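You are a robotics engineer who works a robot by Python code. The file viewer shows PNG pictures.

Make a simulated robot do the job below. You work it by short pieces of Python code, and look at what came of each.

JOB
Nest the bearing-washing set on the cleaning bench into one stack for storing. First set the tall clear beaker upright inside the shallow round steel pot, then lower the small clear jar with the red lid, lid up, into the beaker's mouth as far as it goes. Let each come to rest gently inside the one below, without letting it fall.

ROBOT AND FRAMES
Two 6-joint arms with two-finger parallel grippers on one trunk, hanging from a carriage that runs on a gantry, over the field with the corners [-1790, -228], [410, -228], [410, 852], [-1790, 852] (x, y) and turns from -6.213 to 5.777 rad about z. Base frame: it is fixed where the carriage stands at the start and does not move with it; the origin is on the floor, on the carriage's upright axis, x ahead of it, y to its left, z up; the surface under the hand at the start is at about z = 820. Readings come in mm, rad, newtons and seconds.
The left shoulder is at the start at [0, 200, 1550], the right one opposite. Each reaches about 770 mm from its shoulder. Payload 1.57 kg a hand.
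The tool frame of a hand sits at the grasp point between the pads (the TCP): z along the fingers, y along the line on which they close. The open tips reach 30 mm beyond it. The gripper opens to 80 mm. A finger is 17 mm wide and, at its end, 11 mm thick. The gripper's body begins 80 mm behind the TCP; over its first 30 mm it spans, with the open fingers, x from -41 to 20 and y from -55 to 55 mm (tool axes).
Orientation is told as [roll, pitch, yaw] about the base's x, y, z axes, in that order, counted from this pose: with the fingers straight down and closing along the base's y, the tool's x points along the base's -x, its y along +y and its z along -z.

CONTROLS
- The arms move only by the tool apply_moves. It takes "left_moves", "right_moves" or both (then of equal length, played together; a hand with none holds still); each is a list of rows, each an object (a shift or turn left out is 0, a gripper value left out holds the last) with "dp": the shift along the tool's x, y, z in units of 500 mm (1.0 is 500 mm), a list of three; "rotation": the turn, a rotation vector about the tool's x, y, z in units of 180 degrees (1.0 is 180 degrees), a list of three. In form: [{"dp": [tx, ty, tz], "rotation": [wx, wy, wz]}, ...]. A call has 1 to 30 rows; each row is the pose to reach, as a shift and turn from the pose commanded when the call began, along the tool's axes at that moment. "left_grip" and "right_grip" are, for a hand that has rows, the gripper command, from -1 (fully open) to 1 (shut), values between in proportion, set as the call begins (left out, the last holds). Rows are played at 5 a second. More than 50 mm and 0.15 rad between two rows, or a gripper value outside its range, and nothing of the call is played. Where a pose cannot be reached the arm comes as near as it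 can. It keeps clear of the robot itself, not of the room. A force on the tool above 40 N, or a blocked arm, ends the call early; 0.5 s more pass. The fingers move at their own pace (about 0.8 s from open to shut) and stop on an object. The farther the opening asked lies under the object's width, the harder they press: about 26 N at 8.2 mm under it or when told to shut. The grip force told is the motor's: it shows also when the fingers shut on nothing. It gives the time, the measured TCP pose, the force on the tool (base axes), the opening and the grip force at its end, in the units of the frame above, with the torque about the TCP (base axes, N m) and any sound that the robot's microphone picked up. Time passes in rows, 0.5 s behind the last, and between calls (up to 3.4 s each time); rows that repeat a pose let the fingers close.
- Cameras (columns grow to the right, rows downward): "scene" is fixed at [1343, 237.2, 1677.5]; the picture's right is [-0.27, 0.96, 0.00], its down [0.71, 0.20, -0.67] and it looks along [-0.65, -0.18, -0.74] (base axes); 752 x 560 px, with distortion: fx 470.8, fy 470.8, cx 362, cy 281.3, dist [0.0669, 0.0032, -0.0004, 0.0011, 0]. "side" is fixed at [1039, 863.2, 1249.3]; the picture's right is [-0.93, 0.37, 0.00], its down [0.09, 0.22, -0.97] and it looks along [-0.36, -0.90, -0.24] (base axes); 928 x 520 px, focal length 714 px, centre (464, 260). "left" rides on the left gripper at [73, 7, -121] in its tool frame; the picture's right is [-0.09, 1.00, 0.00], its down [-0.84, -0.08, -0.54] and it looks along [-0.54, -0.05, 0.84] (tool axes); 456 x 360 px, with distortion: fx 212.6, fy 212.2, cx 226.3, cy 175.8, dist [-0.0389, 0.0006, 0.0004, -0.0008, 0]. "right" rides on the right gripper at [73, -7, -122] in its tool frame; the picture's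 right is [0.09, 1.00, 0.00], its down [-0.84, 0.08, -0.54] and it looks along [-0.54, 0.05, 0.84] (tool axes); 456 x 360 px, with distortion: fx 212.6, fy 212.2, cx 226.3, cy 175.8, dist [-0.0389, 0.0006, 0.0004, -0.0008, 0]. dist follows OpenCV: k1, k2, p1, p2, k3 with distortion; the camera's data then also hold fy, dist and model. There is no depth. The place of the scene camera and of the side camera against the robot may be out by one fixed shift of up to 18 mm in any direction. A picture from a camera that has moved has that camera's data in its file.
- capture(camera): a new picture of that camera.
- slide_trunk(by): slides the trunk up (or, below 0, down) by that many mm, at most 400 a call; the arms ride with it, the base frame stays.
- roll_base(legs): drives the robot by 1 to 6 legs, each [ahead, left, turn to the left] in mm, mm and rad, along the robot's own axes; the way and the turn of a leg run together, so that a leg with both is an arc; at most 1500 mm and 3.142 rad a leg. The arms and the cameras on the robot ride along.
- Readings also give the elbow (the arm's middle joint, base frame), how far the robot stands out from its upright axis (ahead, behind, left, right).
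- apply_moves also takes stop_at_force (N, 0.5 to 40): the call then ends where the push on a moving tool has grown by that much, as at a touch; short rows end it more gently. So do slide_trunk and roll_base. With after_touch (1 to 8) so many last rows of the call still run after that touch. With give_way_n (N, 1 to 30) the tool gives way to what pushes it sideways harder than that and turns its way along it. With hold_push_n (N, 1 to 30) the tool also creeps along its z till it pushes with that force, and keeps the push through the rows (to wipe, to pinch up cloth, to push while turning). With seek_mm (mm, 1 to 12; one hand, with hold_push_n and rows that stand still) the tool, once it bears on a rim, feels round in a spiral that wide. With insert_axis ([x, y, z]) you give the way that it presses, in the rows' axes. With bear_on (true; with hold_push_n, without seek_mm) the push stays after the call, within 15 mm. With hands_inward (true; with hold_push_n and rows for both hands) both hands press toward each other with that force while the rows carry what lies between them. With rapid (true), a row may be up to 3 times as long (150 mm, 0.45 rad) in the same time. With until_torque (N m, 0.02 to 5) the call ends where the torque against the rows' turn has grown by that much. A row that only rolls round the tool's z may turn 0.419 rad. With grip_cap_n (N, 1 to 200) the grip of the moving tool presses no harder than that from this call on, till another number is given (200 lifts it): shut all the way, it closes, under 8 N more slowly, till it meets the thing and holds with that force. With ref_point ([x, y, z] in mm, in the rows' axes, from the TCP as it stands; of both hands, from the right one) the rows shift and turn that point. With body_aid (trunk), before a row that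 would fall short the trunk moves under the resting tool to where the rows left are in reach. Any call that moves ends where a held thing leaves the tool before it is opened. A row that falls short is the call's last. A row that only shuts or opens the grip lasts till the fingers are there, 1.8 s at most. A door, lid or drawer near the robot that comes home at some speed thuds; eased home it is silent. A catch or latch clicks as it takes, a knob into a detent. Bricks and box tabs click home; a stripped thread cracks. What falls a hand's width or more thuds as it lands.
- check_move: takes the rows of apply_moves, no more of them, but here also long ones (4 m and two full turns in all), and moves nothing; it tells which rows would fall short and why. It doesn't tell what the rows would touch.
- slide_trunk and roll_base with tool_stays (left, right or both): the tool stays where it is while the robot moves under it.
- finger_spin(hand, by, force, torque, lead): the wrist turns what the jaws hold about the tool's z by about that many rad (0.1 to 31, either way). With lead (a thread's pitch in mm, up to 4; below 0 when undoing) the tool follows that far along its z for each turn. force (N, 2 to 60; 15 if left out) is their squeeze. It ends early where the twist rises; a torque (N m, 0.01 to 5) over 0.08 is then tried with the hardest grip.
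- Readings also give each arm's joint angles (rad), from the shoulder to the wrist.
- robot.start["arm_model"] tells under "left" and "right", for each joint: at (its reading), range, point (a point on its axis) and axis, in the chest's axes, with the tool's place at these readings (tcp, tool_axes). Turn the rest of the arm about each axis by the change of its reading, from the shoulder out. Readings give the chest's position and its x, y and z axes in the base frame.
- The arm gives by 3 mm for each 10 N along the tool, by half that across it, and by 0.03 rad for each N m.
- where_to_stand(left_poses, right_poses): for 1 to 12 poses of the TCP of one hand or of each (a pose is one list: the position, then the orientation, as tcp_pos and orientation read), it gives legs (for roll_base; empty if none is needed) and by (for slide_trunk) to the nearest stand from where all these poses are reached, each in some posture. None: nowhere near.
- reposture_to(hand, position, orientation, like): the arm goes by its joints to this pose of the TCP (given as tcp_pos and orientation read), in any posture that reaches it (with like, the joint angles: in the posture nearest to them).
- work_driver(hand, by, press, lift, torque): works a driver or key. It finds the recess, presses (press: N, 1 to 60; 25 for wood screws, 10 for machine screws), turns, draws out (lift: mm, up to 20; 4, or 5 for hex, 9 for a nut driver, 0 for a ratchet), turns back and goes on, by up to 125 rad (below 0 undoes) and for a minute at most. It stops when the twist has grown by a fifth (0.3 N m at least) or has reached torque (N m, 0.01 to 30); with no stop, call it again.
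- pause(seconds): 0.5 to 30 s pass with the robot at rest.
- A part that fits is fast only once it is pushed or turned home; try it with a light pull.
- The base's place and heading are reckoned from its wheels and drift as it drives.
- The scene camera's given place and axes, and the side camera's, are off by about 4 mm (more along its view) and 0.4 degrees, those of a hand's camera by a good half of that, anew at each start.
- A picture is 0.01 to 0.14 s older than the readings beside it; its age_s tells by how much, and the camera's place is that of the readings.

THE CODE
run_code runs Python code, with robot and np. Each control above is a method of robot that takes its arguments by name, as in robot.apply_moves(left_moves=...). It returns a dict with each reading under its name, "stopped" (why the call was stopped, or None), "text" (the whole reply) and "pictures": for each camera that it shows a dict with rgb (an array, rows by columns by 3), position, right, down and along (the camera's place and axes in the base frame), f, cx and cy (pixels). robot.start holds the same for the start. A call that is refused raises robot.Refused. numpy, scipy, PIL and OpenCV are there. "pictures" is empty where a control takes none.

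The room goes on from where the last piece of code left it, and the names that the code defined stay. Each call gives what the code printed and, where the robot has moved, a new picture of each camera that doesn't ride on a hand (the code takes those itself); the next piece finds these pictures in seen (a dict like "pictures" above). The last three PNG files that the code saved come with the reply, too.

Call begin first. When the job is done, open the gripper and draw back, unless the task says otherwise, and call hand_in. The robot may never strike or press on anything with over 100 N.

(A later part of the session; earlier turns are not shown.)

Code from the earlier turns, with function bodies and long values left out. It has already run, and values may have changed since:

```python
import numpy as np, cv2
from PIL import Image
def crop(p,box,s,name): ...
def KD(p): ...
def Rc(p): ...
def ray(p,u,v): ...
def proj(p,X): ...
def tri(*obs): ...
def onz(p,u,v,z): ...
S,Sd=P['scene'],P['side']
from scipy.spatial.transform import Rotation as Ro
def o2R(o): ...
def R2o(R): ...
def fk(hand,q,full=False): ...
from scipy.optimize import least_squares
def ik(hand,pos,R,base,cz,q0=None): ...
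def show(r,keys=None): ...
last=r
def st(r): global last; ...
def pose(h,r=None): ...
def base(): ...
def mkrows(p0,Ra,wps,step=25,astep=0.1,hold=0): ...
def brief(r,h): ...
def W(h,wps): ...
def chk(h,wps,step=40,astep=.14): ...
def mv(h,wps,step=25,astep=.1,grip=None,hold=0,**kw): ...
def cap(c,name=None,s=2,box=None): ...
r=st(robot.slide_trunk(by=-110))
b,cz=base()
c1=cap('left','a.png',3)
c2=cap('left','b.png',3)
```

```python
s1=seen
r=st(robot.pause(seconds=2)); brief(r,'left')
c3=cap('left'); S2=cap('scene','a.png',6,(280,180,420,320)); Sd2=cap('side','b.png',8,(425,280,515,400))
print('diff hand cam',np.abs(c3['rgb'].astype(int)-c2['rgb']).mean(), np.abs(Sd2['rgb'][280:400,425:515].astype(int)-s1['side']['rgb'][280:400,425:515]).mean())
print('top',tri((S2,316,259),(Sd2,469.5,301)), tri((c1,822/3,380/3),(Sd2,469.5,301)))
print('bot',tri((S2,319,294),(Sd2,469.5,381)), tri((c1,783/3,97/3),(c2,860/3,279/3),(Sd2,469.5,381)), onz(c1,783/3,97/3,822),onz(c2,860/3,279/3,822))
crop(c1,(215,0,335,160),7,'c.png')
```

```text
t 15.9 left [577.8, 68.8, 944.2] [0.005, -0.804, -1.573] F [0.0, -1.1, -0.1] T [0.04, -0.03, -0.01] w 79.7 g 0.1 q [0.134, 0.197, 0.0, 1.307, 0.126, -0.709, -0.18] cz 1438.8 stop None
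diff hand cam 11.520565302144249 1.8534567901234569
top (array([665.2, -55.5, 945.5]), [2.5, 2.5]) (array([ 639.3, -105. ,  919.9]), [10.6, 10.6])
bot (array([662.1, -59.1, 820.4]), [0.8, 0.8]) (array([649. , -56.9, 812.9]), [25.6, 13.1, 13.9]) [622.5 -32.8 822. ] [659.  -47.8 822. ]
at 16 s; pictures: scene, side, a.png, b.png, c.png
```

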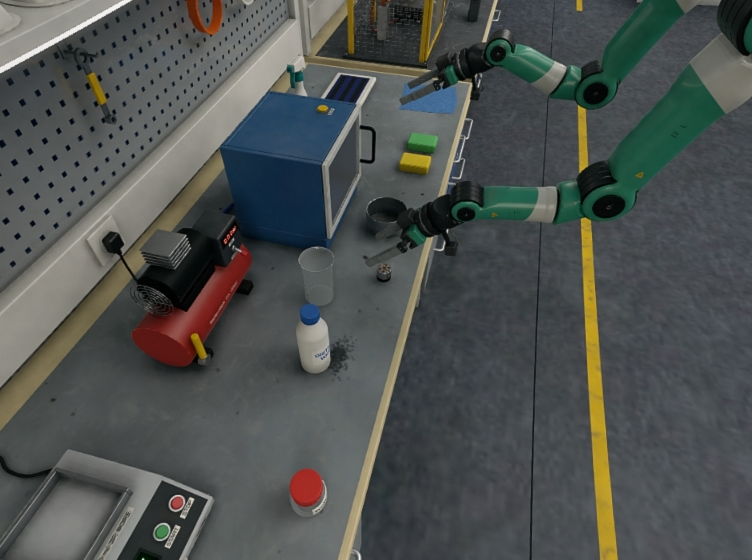

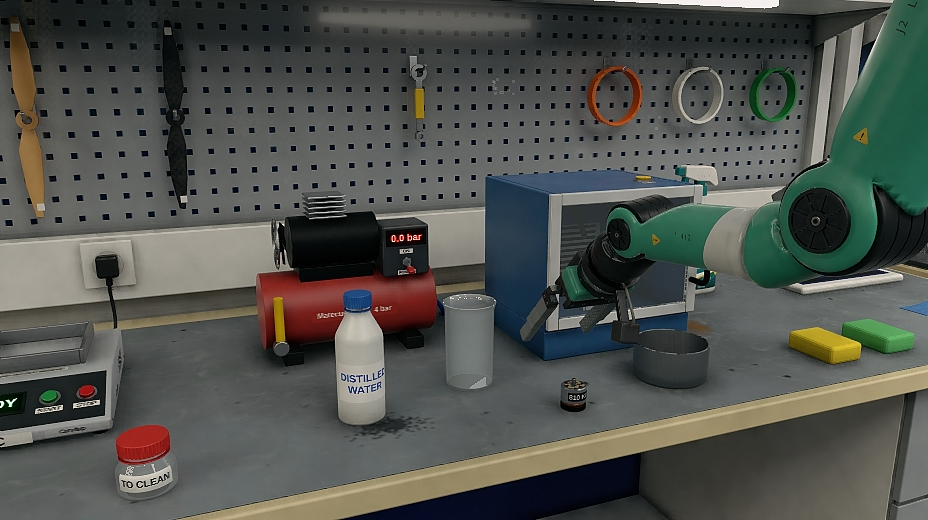

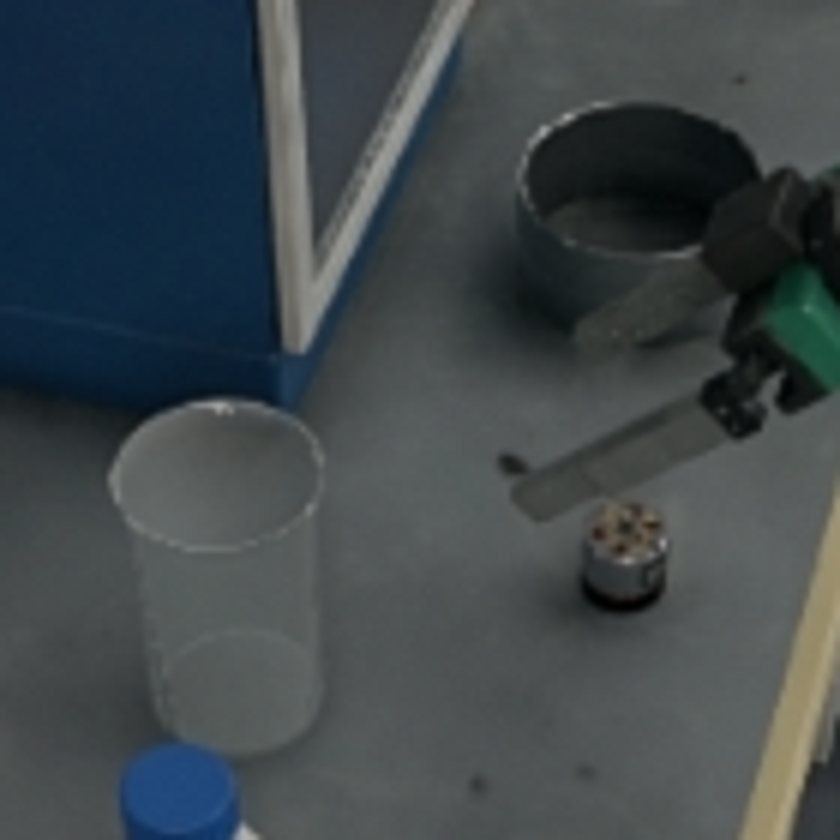

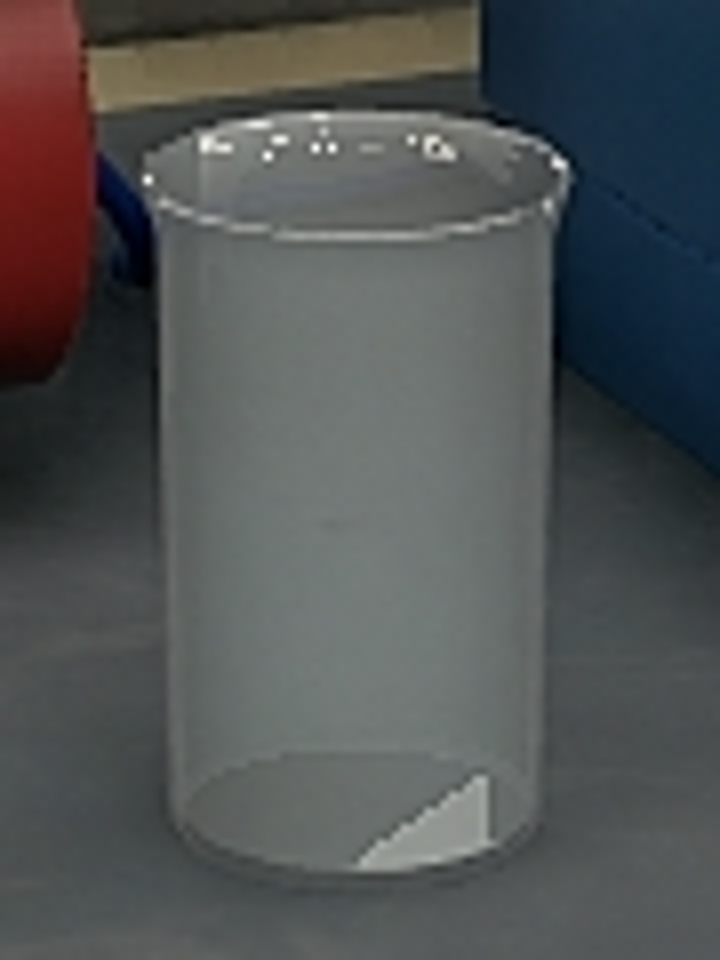

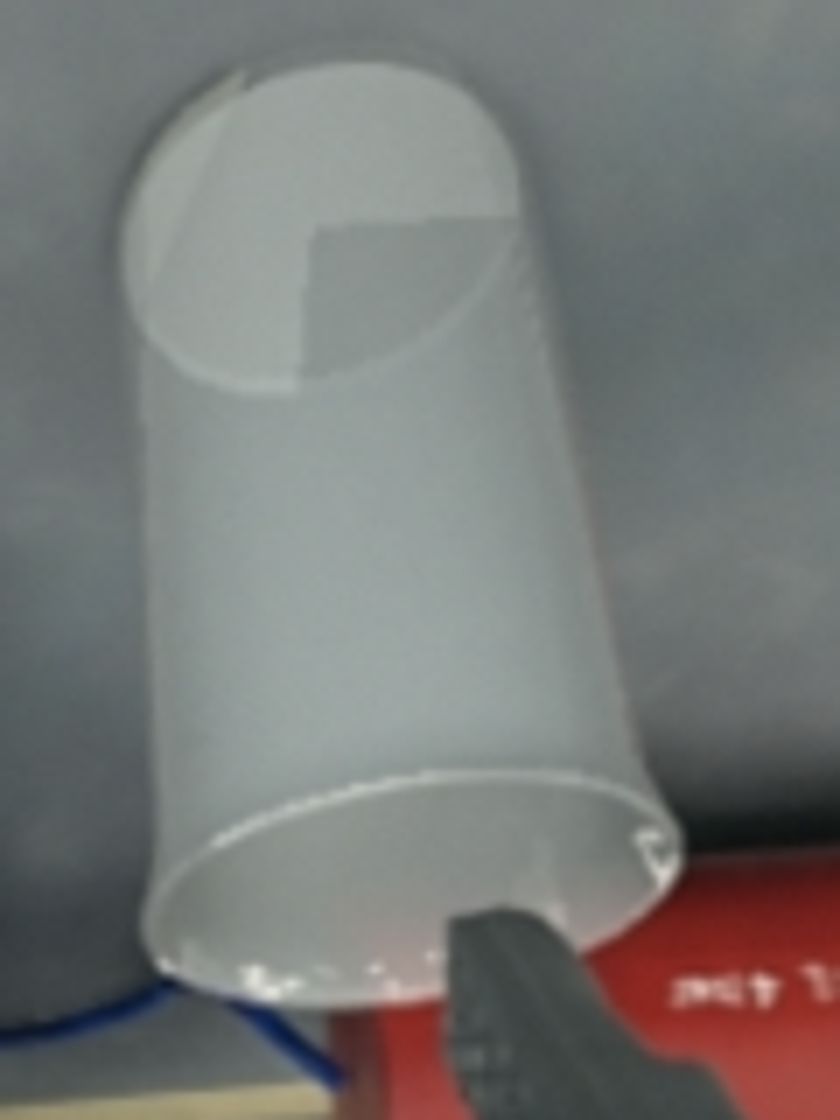

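```python
mv('left',[([660,70,1000],[0,-.8,-1.571]),([660,0,995],[0,-.72,-1.571])])
c4=cap('left','a.png',6,(150,0,310,190))
mv('left',[([660,40,1000],[0,-.8,-1.571]),([660,30,925],[0,-.85,-1.571])],hold=2)
c5=cap('left','b.png',6,(140,40,320,240))
```

```text
t 17.3 left [656.5, 69.8, 996.6] [0.003, -0.802, -1.573] F [0.2, -0.4, 0.2] T [-0.03, 0.02, -0.02] w 79.7 g 0.0 q [0.368, 0.244, 0.0, 1.466, 0.309, -0.962, -0.433] cz 1438.8 stop None
  > left hand out of reach, approached as far as the arm can: row 4 (row 4: joint 5 at its end (1 is at the shoulder); short by 6.0 mm and 0.0 rad)
  > left joints allow a turn about the tool's z of: [2.443, -3.316]
t 18.9 left [659.4, 30.2, 924.3] [-0.007, -0.85, -1.567] F [-0.4, 0.3, -0.6] T [0.02, -0.04, 0.02] w 79.7 g 0.1 q [0.351, 0.457, 0.0, 0.775, 0.578, -0.482, -0.747] cz 1438.8 stop None
  > left joints allow a turn about the tool's z of: [2.269, -3.665]
at 19 s; pictures: scene, side, a.png, b.png
```

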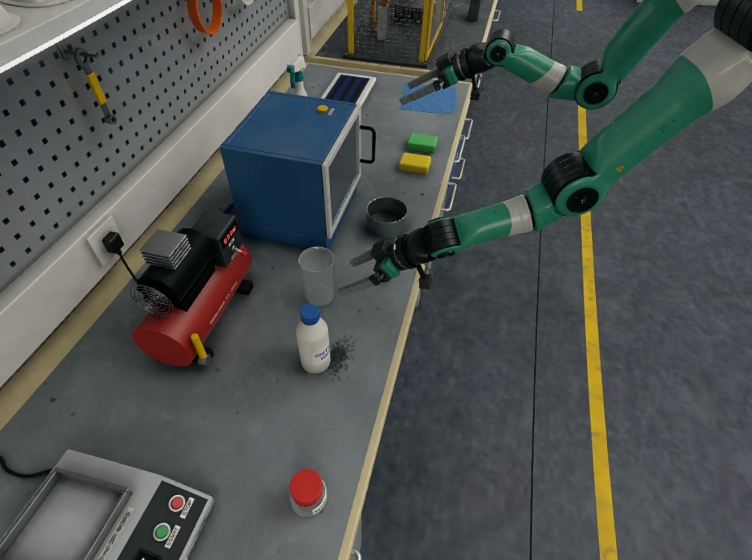

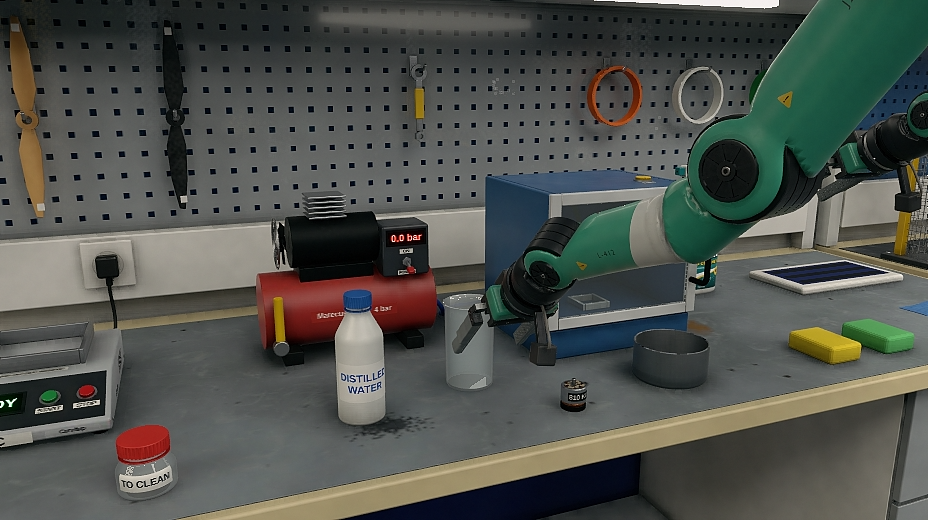

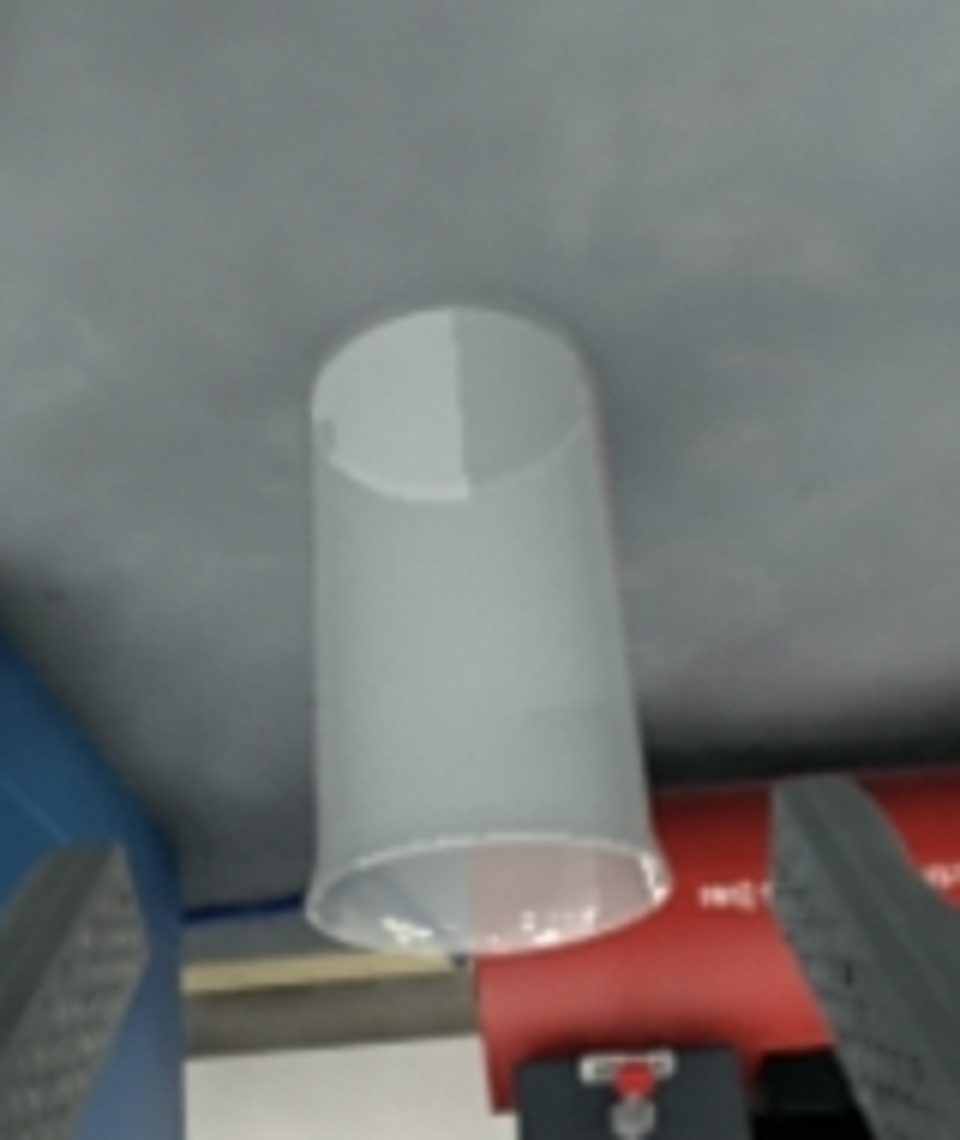

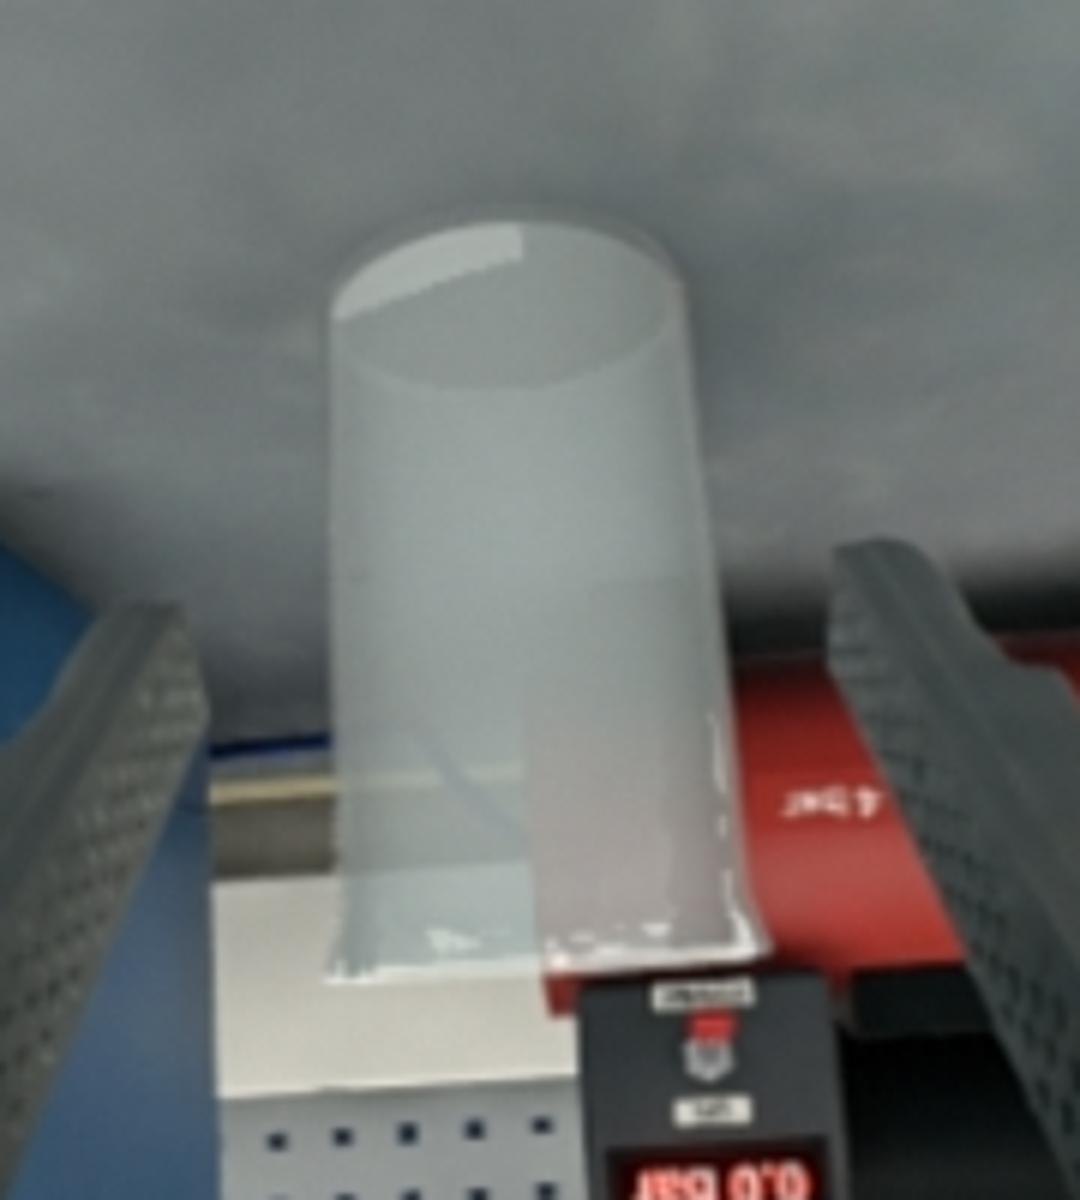

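```python
def pts(box,s,L): return [(box[0]+x/s,box[1]+y/s) for x,y in L]
th=np.linspace(0,2*np.pi,721)
def circ(c,r,z): return np.c_[c[0]+r*np.cos(th),c[1]+r*np.sin(th),np.full_like(th,z)]
def dcirc(p,c,r,z,L):
    q=proj(p,circ(c,r,z)); out=[]
    for u in L:
        d=np.linalg.norm(q-u,axis=1); i=min(max(d.argmin(),1),len(q)-2)
        t=q[i+1]-q[i-1]; t/=np.linalg.norm(t); e=np.array(u)-q[i]
        out.append(t[0]*e[1]-t[1]*e[0])
    return out
def dsil(p,c,r,L):
    out=[]
    for u in L:
        o,d=ray(p,*u); n=np.array([-d[1],d[0]]);n/=np.linalg.norm(n)
        e=np.array(c)-o[:2]
        out.append((abs(e@n)-r)*p['f']/np.linalg.norm(e))
    return out
b4=(150,0);b5=(140,40)
rim4=pts(b4,6,[(305,915),(672,885),(490,834),(400,850),(600,841),(480,955),(380,946),(600,935)])
bot4=pts(b4,6,[(460,308),(380,325),(540,325),(450,499),(370,480),(540,468)])
sil4=pts(b4,6,[(311,450),(316,650),(320,820),(608,450),(628,650),(648,820)])
rim5=pts(b5,6,[(326,980),(774,950)])
bot5=pts(b5,6,[(520,221),(420,238),(610,238),(500,388),(400,372),(610,365)])
sil5=pts(b5,6,[(329,350),(331,600),(336,850),(696,350),(720,600),(742,850)])
def f(x):
    c=x[:2]
    return np.r_[dcirc(c4,c,x[2],x[3],rim4),dcirc(c4,c,x[5],x[6],bot4),dsil(c4,c,x[4],sil4),dcirc(c5,c,x[2],x[3],rim5),dcirc(c5,c,x[5],x[6],bot5),dsil(c5,c,x[4],sil5),dsil(c5,c,x[2],rim5)]
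r_=least_squares(f,[660,-52,38,947,35,33,823],diff_step=1e-4);print('cx cy rrim zrim rbody rin zin',r_.x.round(1),np.abs(r_.fun).max())
# fixed cameras
bs=(425,280);bS=(280,180)
rimd=pts(bs,8,[(141,178),(571,175),(355,112),(355,238),(230,127),(480,127),(230,224),(480,224)])
sild=pts(bs,8,[(157,280),(163,600),(168,790),(556,280),(548,600),(545,790)])
rimS=pts(bS,6,[(110,480),(326,470),(225,401),(205,550)])
def f(x):
    c=x[:2]
    return np.r_[dcirc(Sd2,c,x[2],x[3],rimd),dsil(Sd2,c,x[4],sild),dcirc(S2,c,x[2],x[3],rimS)]
r_=least_squares(f,[660,-52,38,947,35],diff_step=1e-4);print('fixed',r_.x.round(1),np.abs(r_.fun).max())
bj=(90,400)
print('jar body',[abs(v) for v in np.array(dsil(Sd,(1101.2,76),0,pts(bj,6,[(150,430),(528,440),(157,255),(479,205)])))*np.linalg.norm([62,787])/714.3])
bp=(490,270)
print('pot',np.array(dsil(Sd,(375.8,38.1),0,pts(bp,5,[(718,350),(1100,375),(712,490),(1088,520)])))*np.linalg.norm([663,825])/714.3)
crop(S,(280,460,340,525),12,'a.png');crop(Sd,(105,415,190,510),10,'b.png')
```

```text
cx cy rrim zrim rbody rin zin [658.8 -53.6  39.1 942.5  34.9  30.9 819.8] 1.48566385508501
fixed [663.7 -54.8  38.9 946.   35.6] 1.7106180090557999
jar body [np.float64(29.529826046308404), np.float64(32.38301849882594), np.float64(24.92885053919963), np.float64(28.296001226725732)]
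pot [53.66175053 56.20555361 52.97870616 56.34157378]
at 19 s; pictures: a.png, b.png
```

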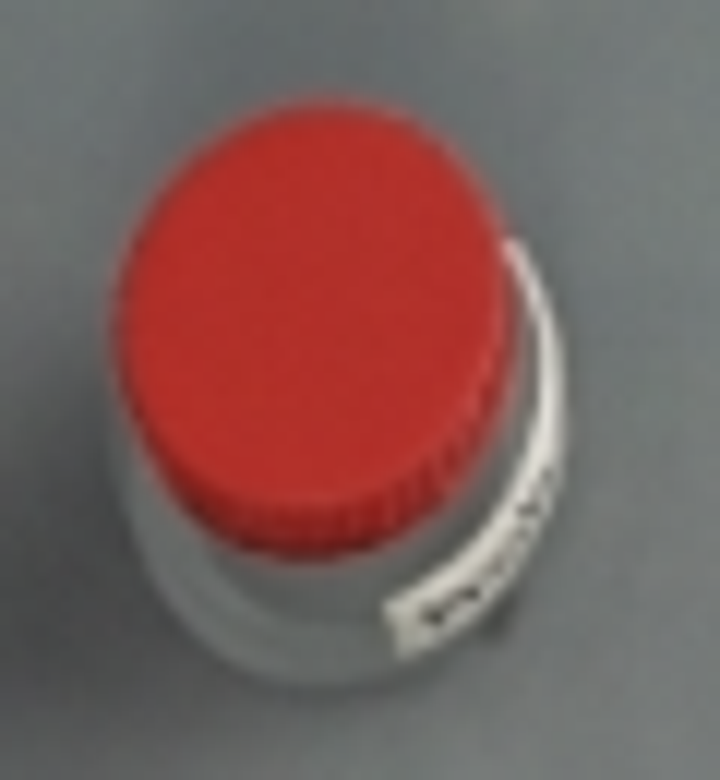

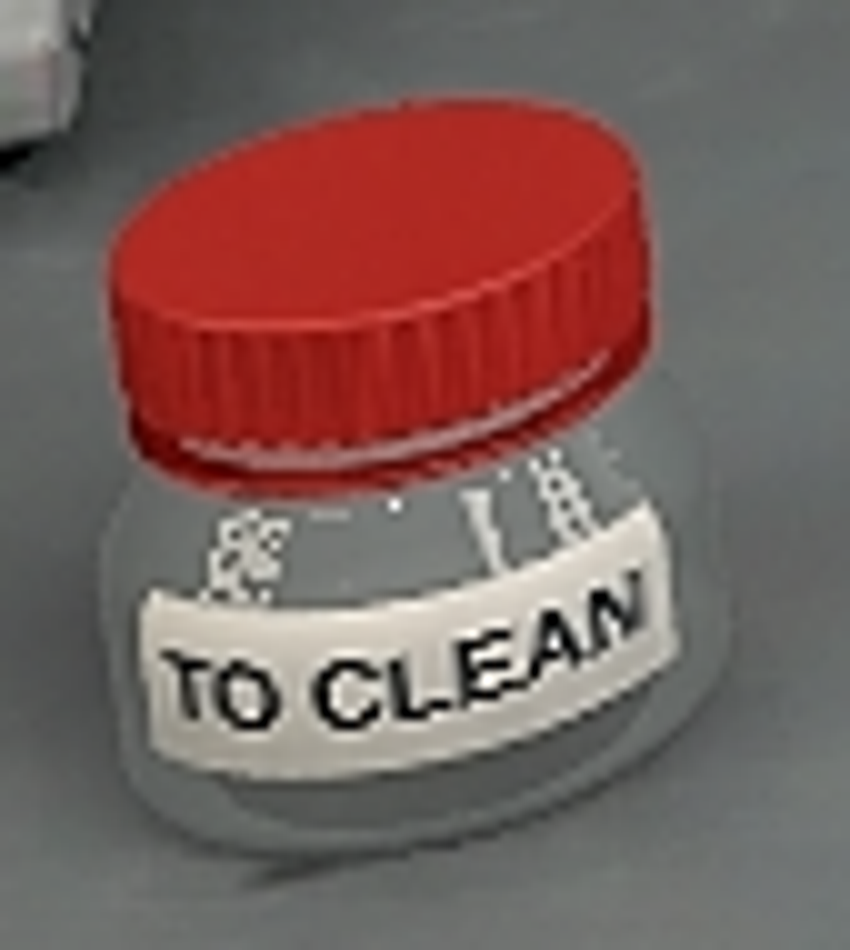

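```python
b,cz=base()
for cz_ in (1380,1350,1320):
  print(cz_)
  for yaw1,yaw2 in ((-1.45,-1.85),):
    for p,o in [([655,30,925],[0,-1.05,yaw1]),([659,-54,912],[0,-1.05,yaw1]),([659,-54,1000],[0,-1.05,yaw1]),([540,30,1000],[0,-1.05,-1.6]),([376,38,1000],[0,-1.05,yaw2]),([376,38,912],[0,-1.05,yaw2]),([400,120,965],[0,-1.05,yaw2])]:
        print('  ',p,ik('left',p,o2R(o),b,cz_))
print(last['right_tcp_pos'])
```

```text
1380
   [655, 30, 925] (array([ 0.29,  0.27,  0.  ,  1.19,  0.33, -0.43, -0.38]), 0.0)
   [659, -54, 912] (array([ 0.24,  0.77,  0.  ,  0.25,  1.79, -0.09, -1.85]), 11.4)
   [659, -54, 1000] (array([ 0.25,  0.56,  0.  ,  1.03,  0.18, -0.55, -0.21]), 0.0)
   [540, 30, 1000] (array([ 0.04,  0.19,  0.  ,  1.61,  0.07, -0.76, -0.07]), 0.0)
   [376, 38, 1000] (array([-0.3 ,  0.25,  0.  ,  1.53, -0.05, -0.73,  0.06]), 0.0)
   [376, 38, 912] (array([-0.3 ,  0.29,  0.  ,  1.09, -0.11, -0.34,  0.12]), 0.0)
   [400, 120, 965] (array([-0.32, -0.04,  0.  ,  1.75, -0.07, -0.67,  0.08]), 0.0)
1350
   [655, 30, 925] (array([ 0.29,  0.25,  0.  ,  1.35,  0.25, -0.57, -0.29]), 0.0)
   [659, -54, 912] (array([ 0.25,  0.66,  0.  ,  0.58,  0.46, -0.22, -0.51]), 0.0)
   [659, -54, 1000] (array([ 0.25,  0.55,  0.  ,  1.17,  0.15, -0.68, -0.17]), 0.0)
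   [540, 30, 1000] (array([ 0.04,  0.21,  0.  ,  1.72,  0.06, -0.88, -0.06]), 0.0)
   [376, 38, 1000] (array([-0.3 ,  0.26,  0.  ,  1.64, -0.05, -0.86,  0.05]), 0.0)
   [376, 38, 912] (array([-0.3 ,  0.26,  0.  ,  1.27, -0.08, -0.48,  0.09]), 0.0)
   [400, 120, 965] (array([-0.32, -0.03,  0.  ,  1.87, -0.06, -0.79,  0.07]), 0.0)
1320
   [655, 30, 925] (array([ 0.29,  0.24,  0.  ,  1.49,  0.21, -0.69, -0.24]), 0.0)
   [659, -54, 912] (array([ 0.25,  0.58,  0.  ,  0.86,  0.24, -0.41, -0.28]), 0.0)
   [659, -54, 1000] (array([ 0.25,  0.56,  0.  ,  1.29,  0.13, -0.8 , -0.15]), 0.0)
   [540, 30, 1000] (array([ 0.04,  0.23,  0.  ,  1.8 ,  0.05, -0.96, -0.06]), 4.4)
   [376, 38, 1000] (array([-0.3 ,  0.29,  0.  ,  1.73, -0.04, -0.96,  0.04]), 1.6)
   [376, 38, 912] (array([-0.3 ,  0.25,  0.  ,  1.42, -0.06, -0.62,  0.07]), 0.0)
   [400, 120, 965] (array([-0.32, -0.01,  0.  ,  1.98, -0.06, -0.92,  0.06]), 0.0)
[130.5, 39.6, 1090.1]
at 19 s; pictures: none, as the robot has not moved
```

```python
mv('left',[([657,50,950],[0,-1.0,-1.5])])
r=st(robot.slide_trunk(by=-98,tool_stays='left')); brief(r,'left')
Rg=o2R([0,-1.05,-1.48]); G=np.array([658.8,-53.6,910.])
hd=np.array([np.cos(-1.48),np.sin(-1.48),0])
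mv('left',[(G-75*hd,Rg)],step=15,hold=3)
c6=cap('left')
def overlay(p,curves,name,box=None,s=4):
    box=box or (0,0,p['rgb'].shape[1],p['rgb'].shape[0])
    im=np.array(Image.fromarray(p['rgb']).crop(box).resize(((box[2]-box[0])*s,(box[3]-box[1])*s),Image.BICUBIC))
    for C in curves:
        q=(proj(p,C)-box[:2])*s
        for a in q[::(8 if len(q)>200 else 1)]:
            if np.all(np.abs(a)<1e4): cv2.circle(im,(int(a[0]),int(a[1])),1,(0,255,0),-1)
    Image.fromarray(im).save(name)
overlay(c6,[circ(G,39.1,942.5),circ(G,34.9,818),circ(G,34.9,880)],'a.png',(120,30,340,270),5)
```

```text
t 19.9 left [657.5, 49.3, 950.4] [0.011, -0.997, -1.511] F [-0.1, -0.2, 0.5] T [-0.02, -0.02, 0.0] w 79.7 g 0.0 q [0.337, 0.257, 0.0, 1.1, 0.525, -0.424, -0.628] cz 1438.8 stop None
  > left joints allow a turn about the tool's z of: [2.269, -3.665]
t 22.1 left [656.8, 51.2, 951.6] [0.009, -0.997, -1.51] F [0.0, 0.2, -0.4] T [-0.02, 0.01, 0.01] w 79.7 g 0.0 q [0.337, 0.206, 0.0, 1.593, 0.283, -0.836, -0.335] cz 1341.4 stop None
t 23.5 left [651.4, 19.6, 908.1] [-0.003, -1.054, -1.473] F [-0.3, 0.5, 0.1] T [0.01, 0.0, -0.02] w 79.7 g 0.0 q [0.29, 0.288, 0.0, 1.251, 0.323, -0.515, -0.372] cz 1341.5 stop None
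  > left joints allow a turn about the tool's z of: [2.618, -3.316]
at 24 s; pictures: scene, side, a.png
```

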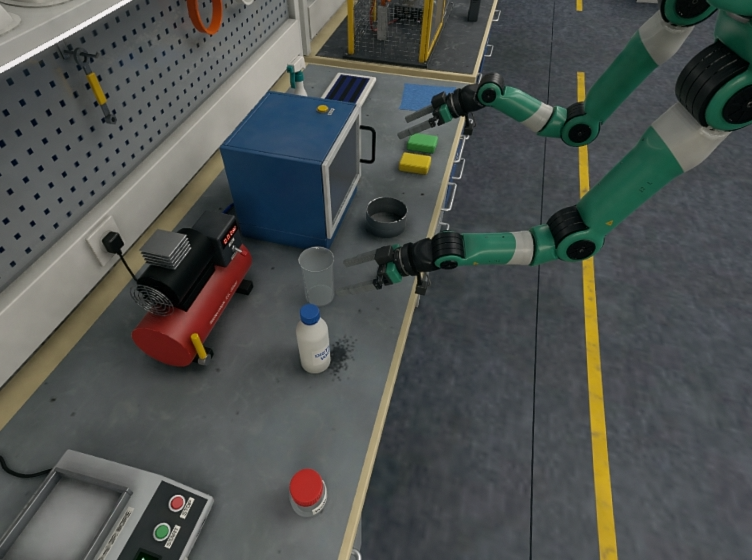

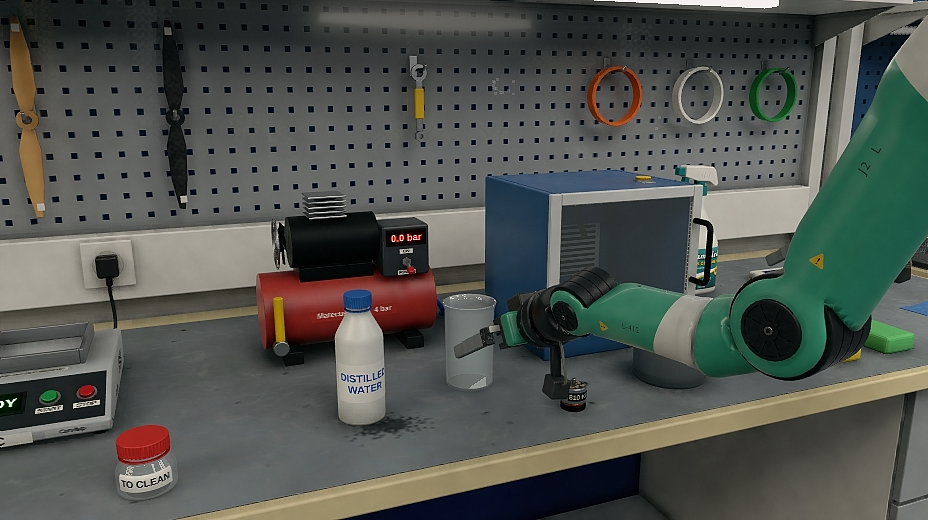

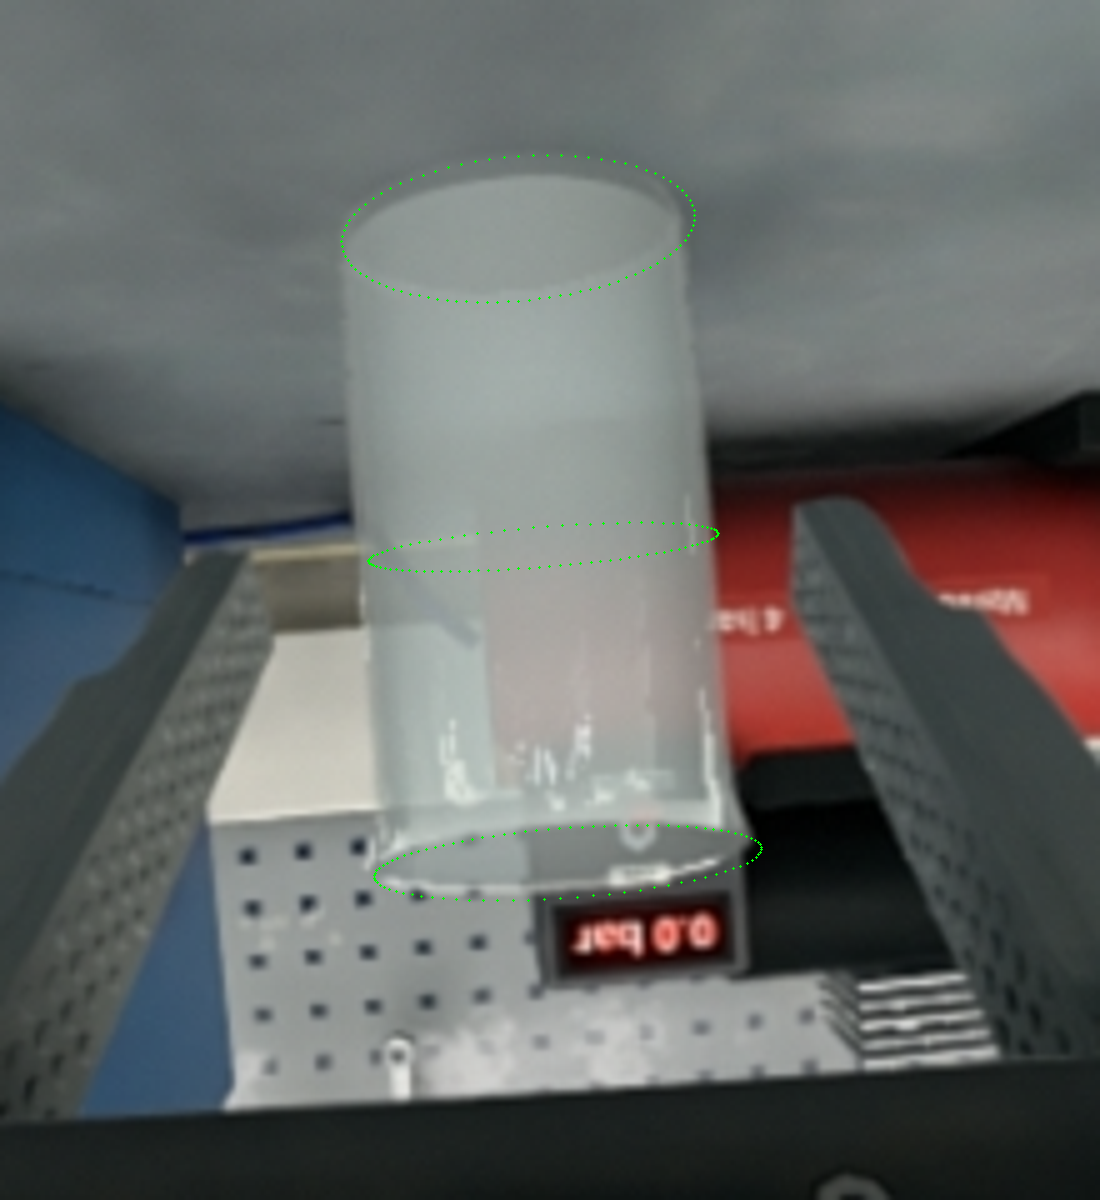

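```python
G=np.array([658.0,-53.6,909.])
mv('left',[(G-30*hd,Rg)],step=6,stop_at_force=3)
c7=cap('left')
def fingers(h,w=None,r=None):
    p,R=pose(h,r); w=(r or last)[h+'_width'] if w is None else w; out=[]
    for sg in(-1,1):
        for x in(-8.5,8.5):
            out.append(np.array([p+R@[x,sg*w/2,z] for z in np.arange(-60,31,3)]))
        out.append(np.array([p+R@[8.5,sg*(w/2+t),30] for t in np.arange(0,11.1,1)]))
    return out
overlay(c7,[circ(G,39.1,942.5),circ(G,34.9,818),circ(G,34.9,880)]+fingers('left'),'a.png',(100,20,360,280),4)
```

```text
t 25.9 left [657.9, -24.0, 910.0] [-0.003, -1.054, -1.473] F [0.5, 0.6, 0.8] T [-0.02, 0.01, -0.02] w 79.7 g 0.1 q [0.271, 0.469, 0.0, 0.963, 0.361, -0.408, -0.412] cz 1341.5 stop None
  > left joints allow a turn about the tool's z of: [2.618, -3.316]
at 26 s; pictures: scene, side, a.png
```

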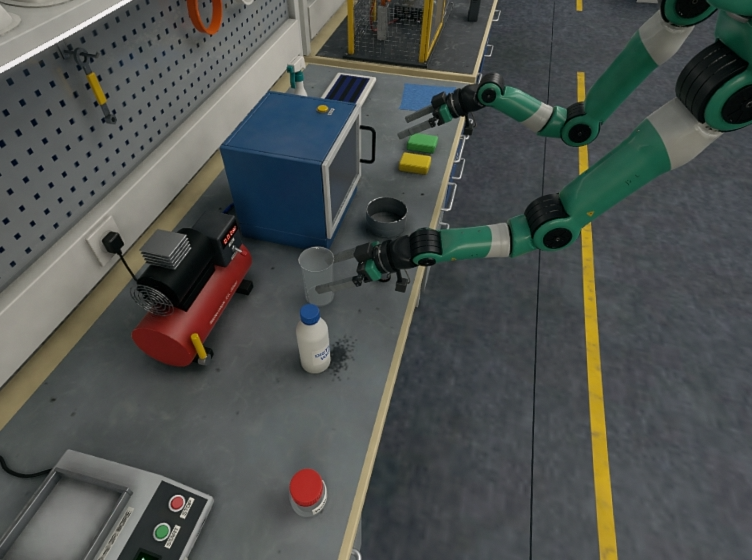

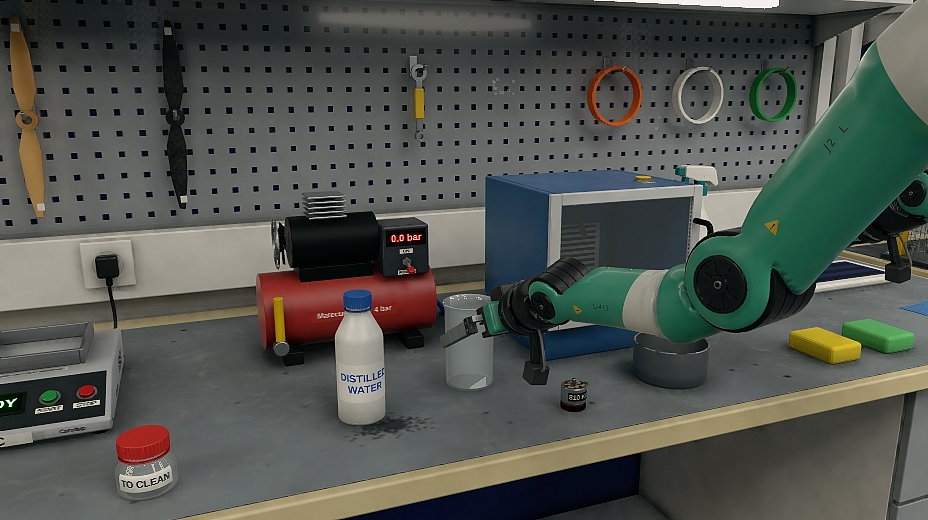

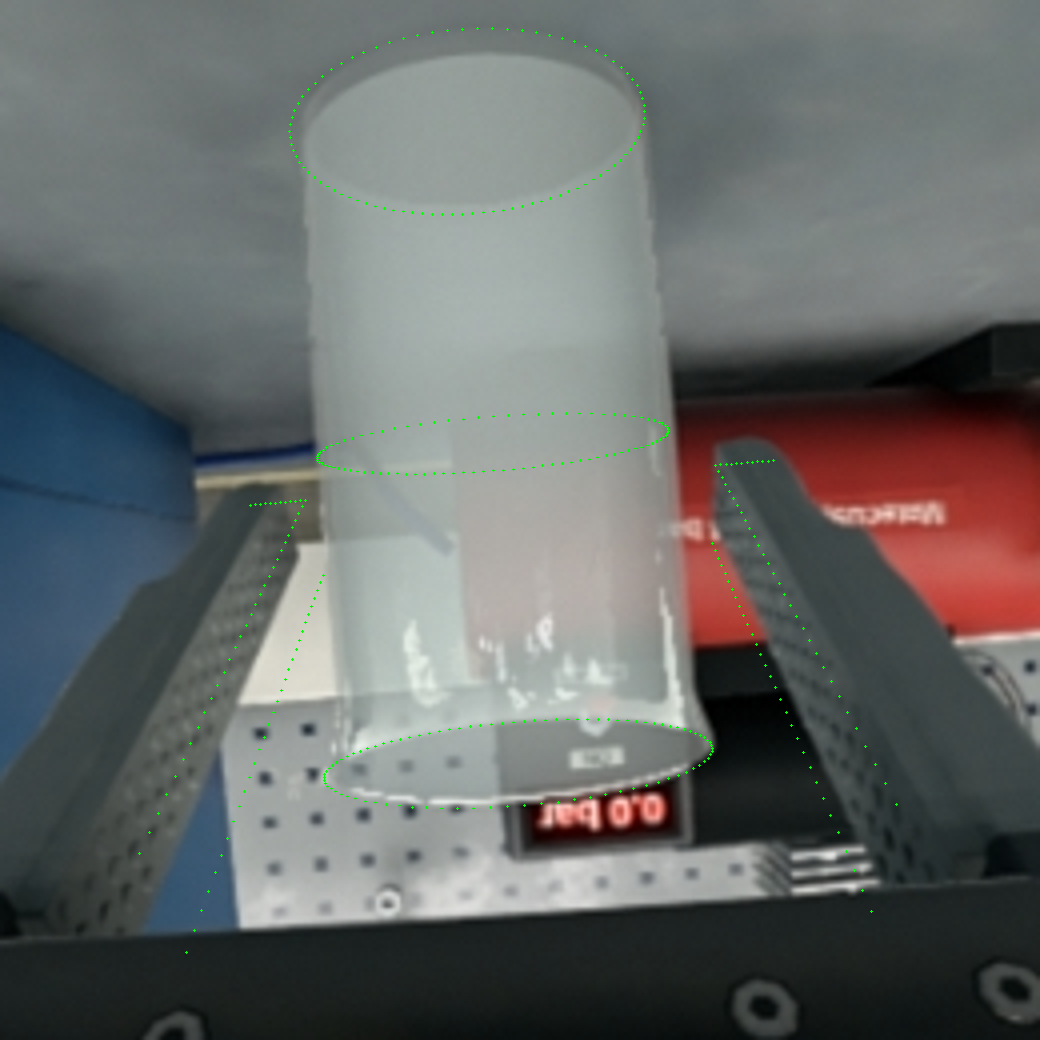

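```python
G=np.array([660.6,-54.0,911.])
mv('left',[(G,Rg)],step=5,stop_at_force=3)
def grip(h,g,n=6,**kw):
    r=st(robot.apply_moves(**{h+'_moves':[{}]*n,h+'_grip':g},**kw)); brief(r,h); return r
c8=cap('left','a.png',2)
```

```text
t 27.8 left [658.2, -54.1, 910.1] [-0.008, -1.046, -1.479] F [-0.7, -0.4, 0.6] T [0.04, 0.0, 0.03] w 79.7 g 0.0 q [0.264, 0.644, 0.0, 0.653, 0.511, -0.293, -0.572] cz 1341.5 stop None
  > left joints allow a turn about the tool's z of: [2.443, -3.491]
at 28 s; pictures: scene, side, a.png
```

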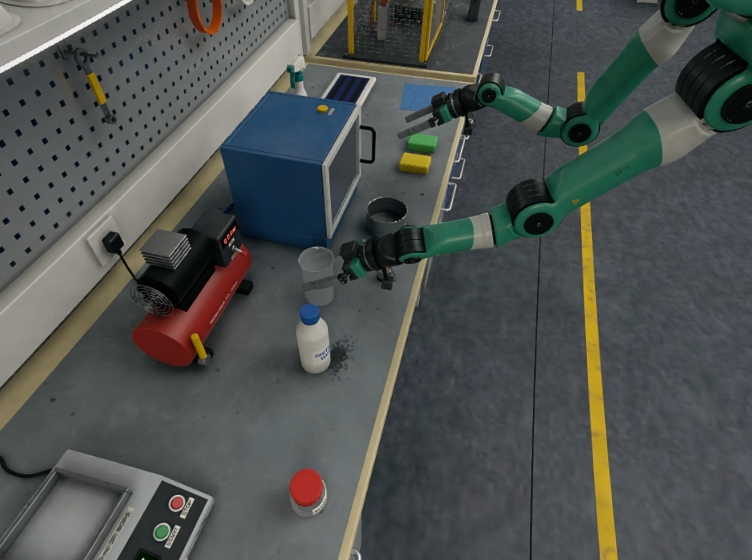

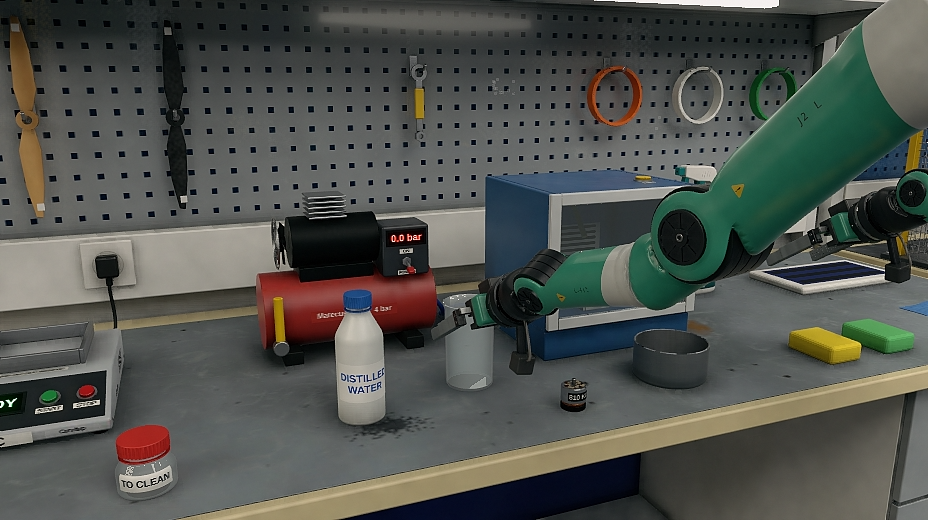

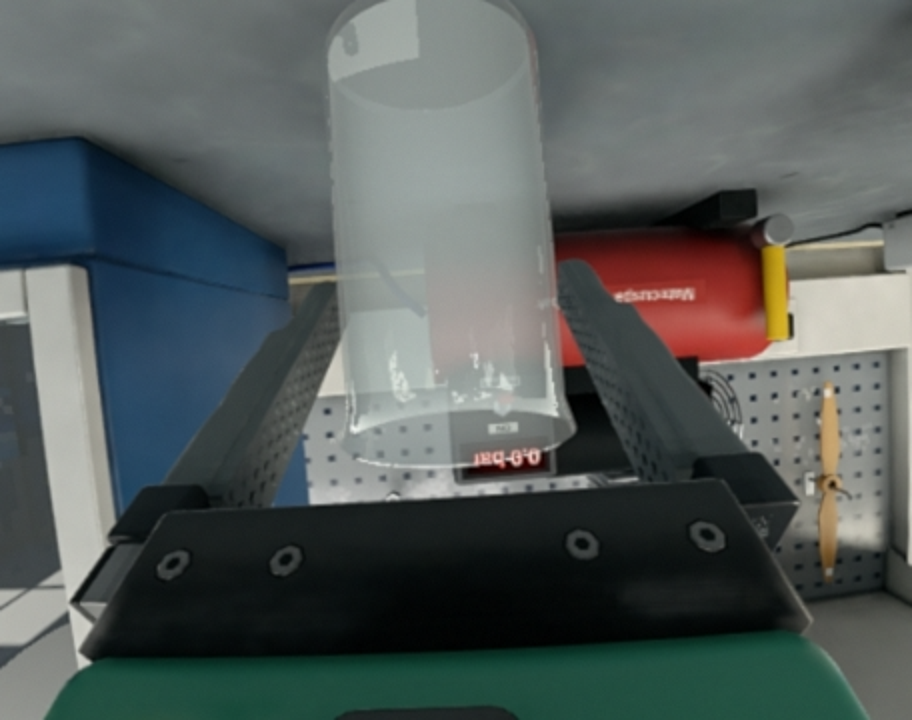

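```python
r=st(robot.pause(seconds=2)); brief(r,'left'); F0=np.array(r['left_ft_force'])
grip('left',1,n=8,grip_cap_n=15)
pg,Rgg=pose('left')
mv('left',[(pg+[0,0,30],Rgg)],step=6)
r=st(robot.pause(seconds=2)); brief(r,'left')
c9=cap('left','a.png',2)
```

```text
t 29.8 left [658.2, -54.0, 910.0] [-0.01, -1.046, -1.477] F [1.1, 1.2, -0.2] T [-0.02, 0.01, 0.0] w 79.7 g 0.0 q [0.264, 0.646, 0.0, 0.653, 0.51, -0.293, -0.569] cz 1341.5 stop None
t 32.1 left [658.2, -54.1, 910.1] [0.001, -1.045, -1.485] F [0.3, 0.1, 0.1] T [0.0, -0.02, 0.03] w 71.2 g 14.6 q [0.262, 0.644, 0.0, 0.654, 0.496, -0.293, -0.559] cz 1341.5 stop None
  > left joints allow a turn about the tool's z of: [2.443, -3.491]
t 33.5 left [659.4, -52.6, 939.9] [0.001, -1.045, -1.485] F [0.0, -0.1, -0.9] T [-0.01, 0.0, 0.01] w 71.2 g 15.2 q [0.262, 0.583, 0.0, 0.901, 0.312, -0.466, -0.361] cz 1341.5 stop None
  > left joints allow a turn about the tool's z of: [2.618, -3.316]
t 35.5 left [659.3, -52.7, 939.9] [0.001, -1.045, -1.485] F [-0.3, 0.0, -0.9] T [0.0, -0.05, 0.03] w 71.2 g 15.5 q [0.262, 0.583, 0.0, 0.901, 0.314, -0.464, -0.363] cz 1341.5 stop None
at 36 s; pictures: scene, side, a.png
```

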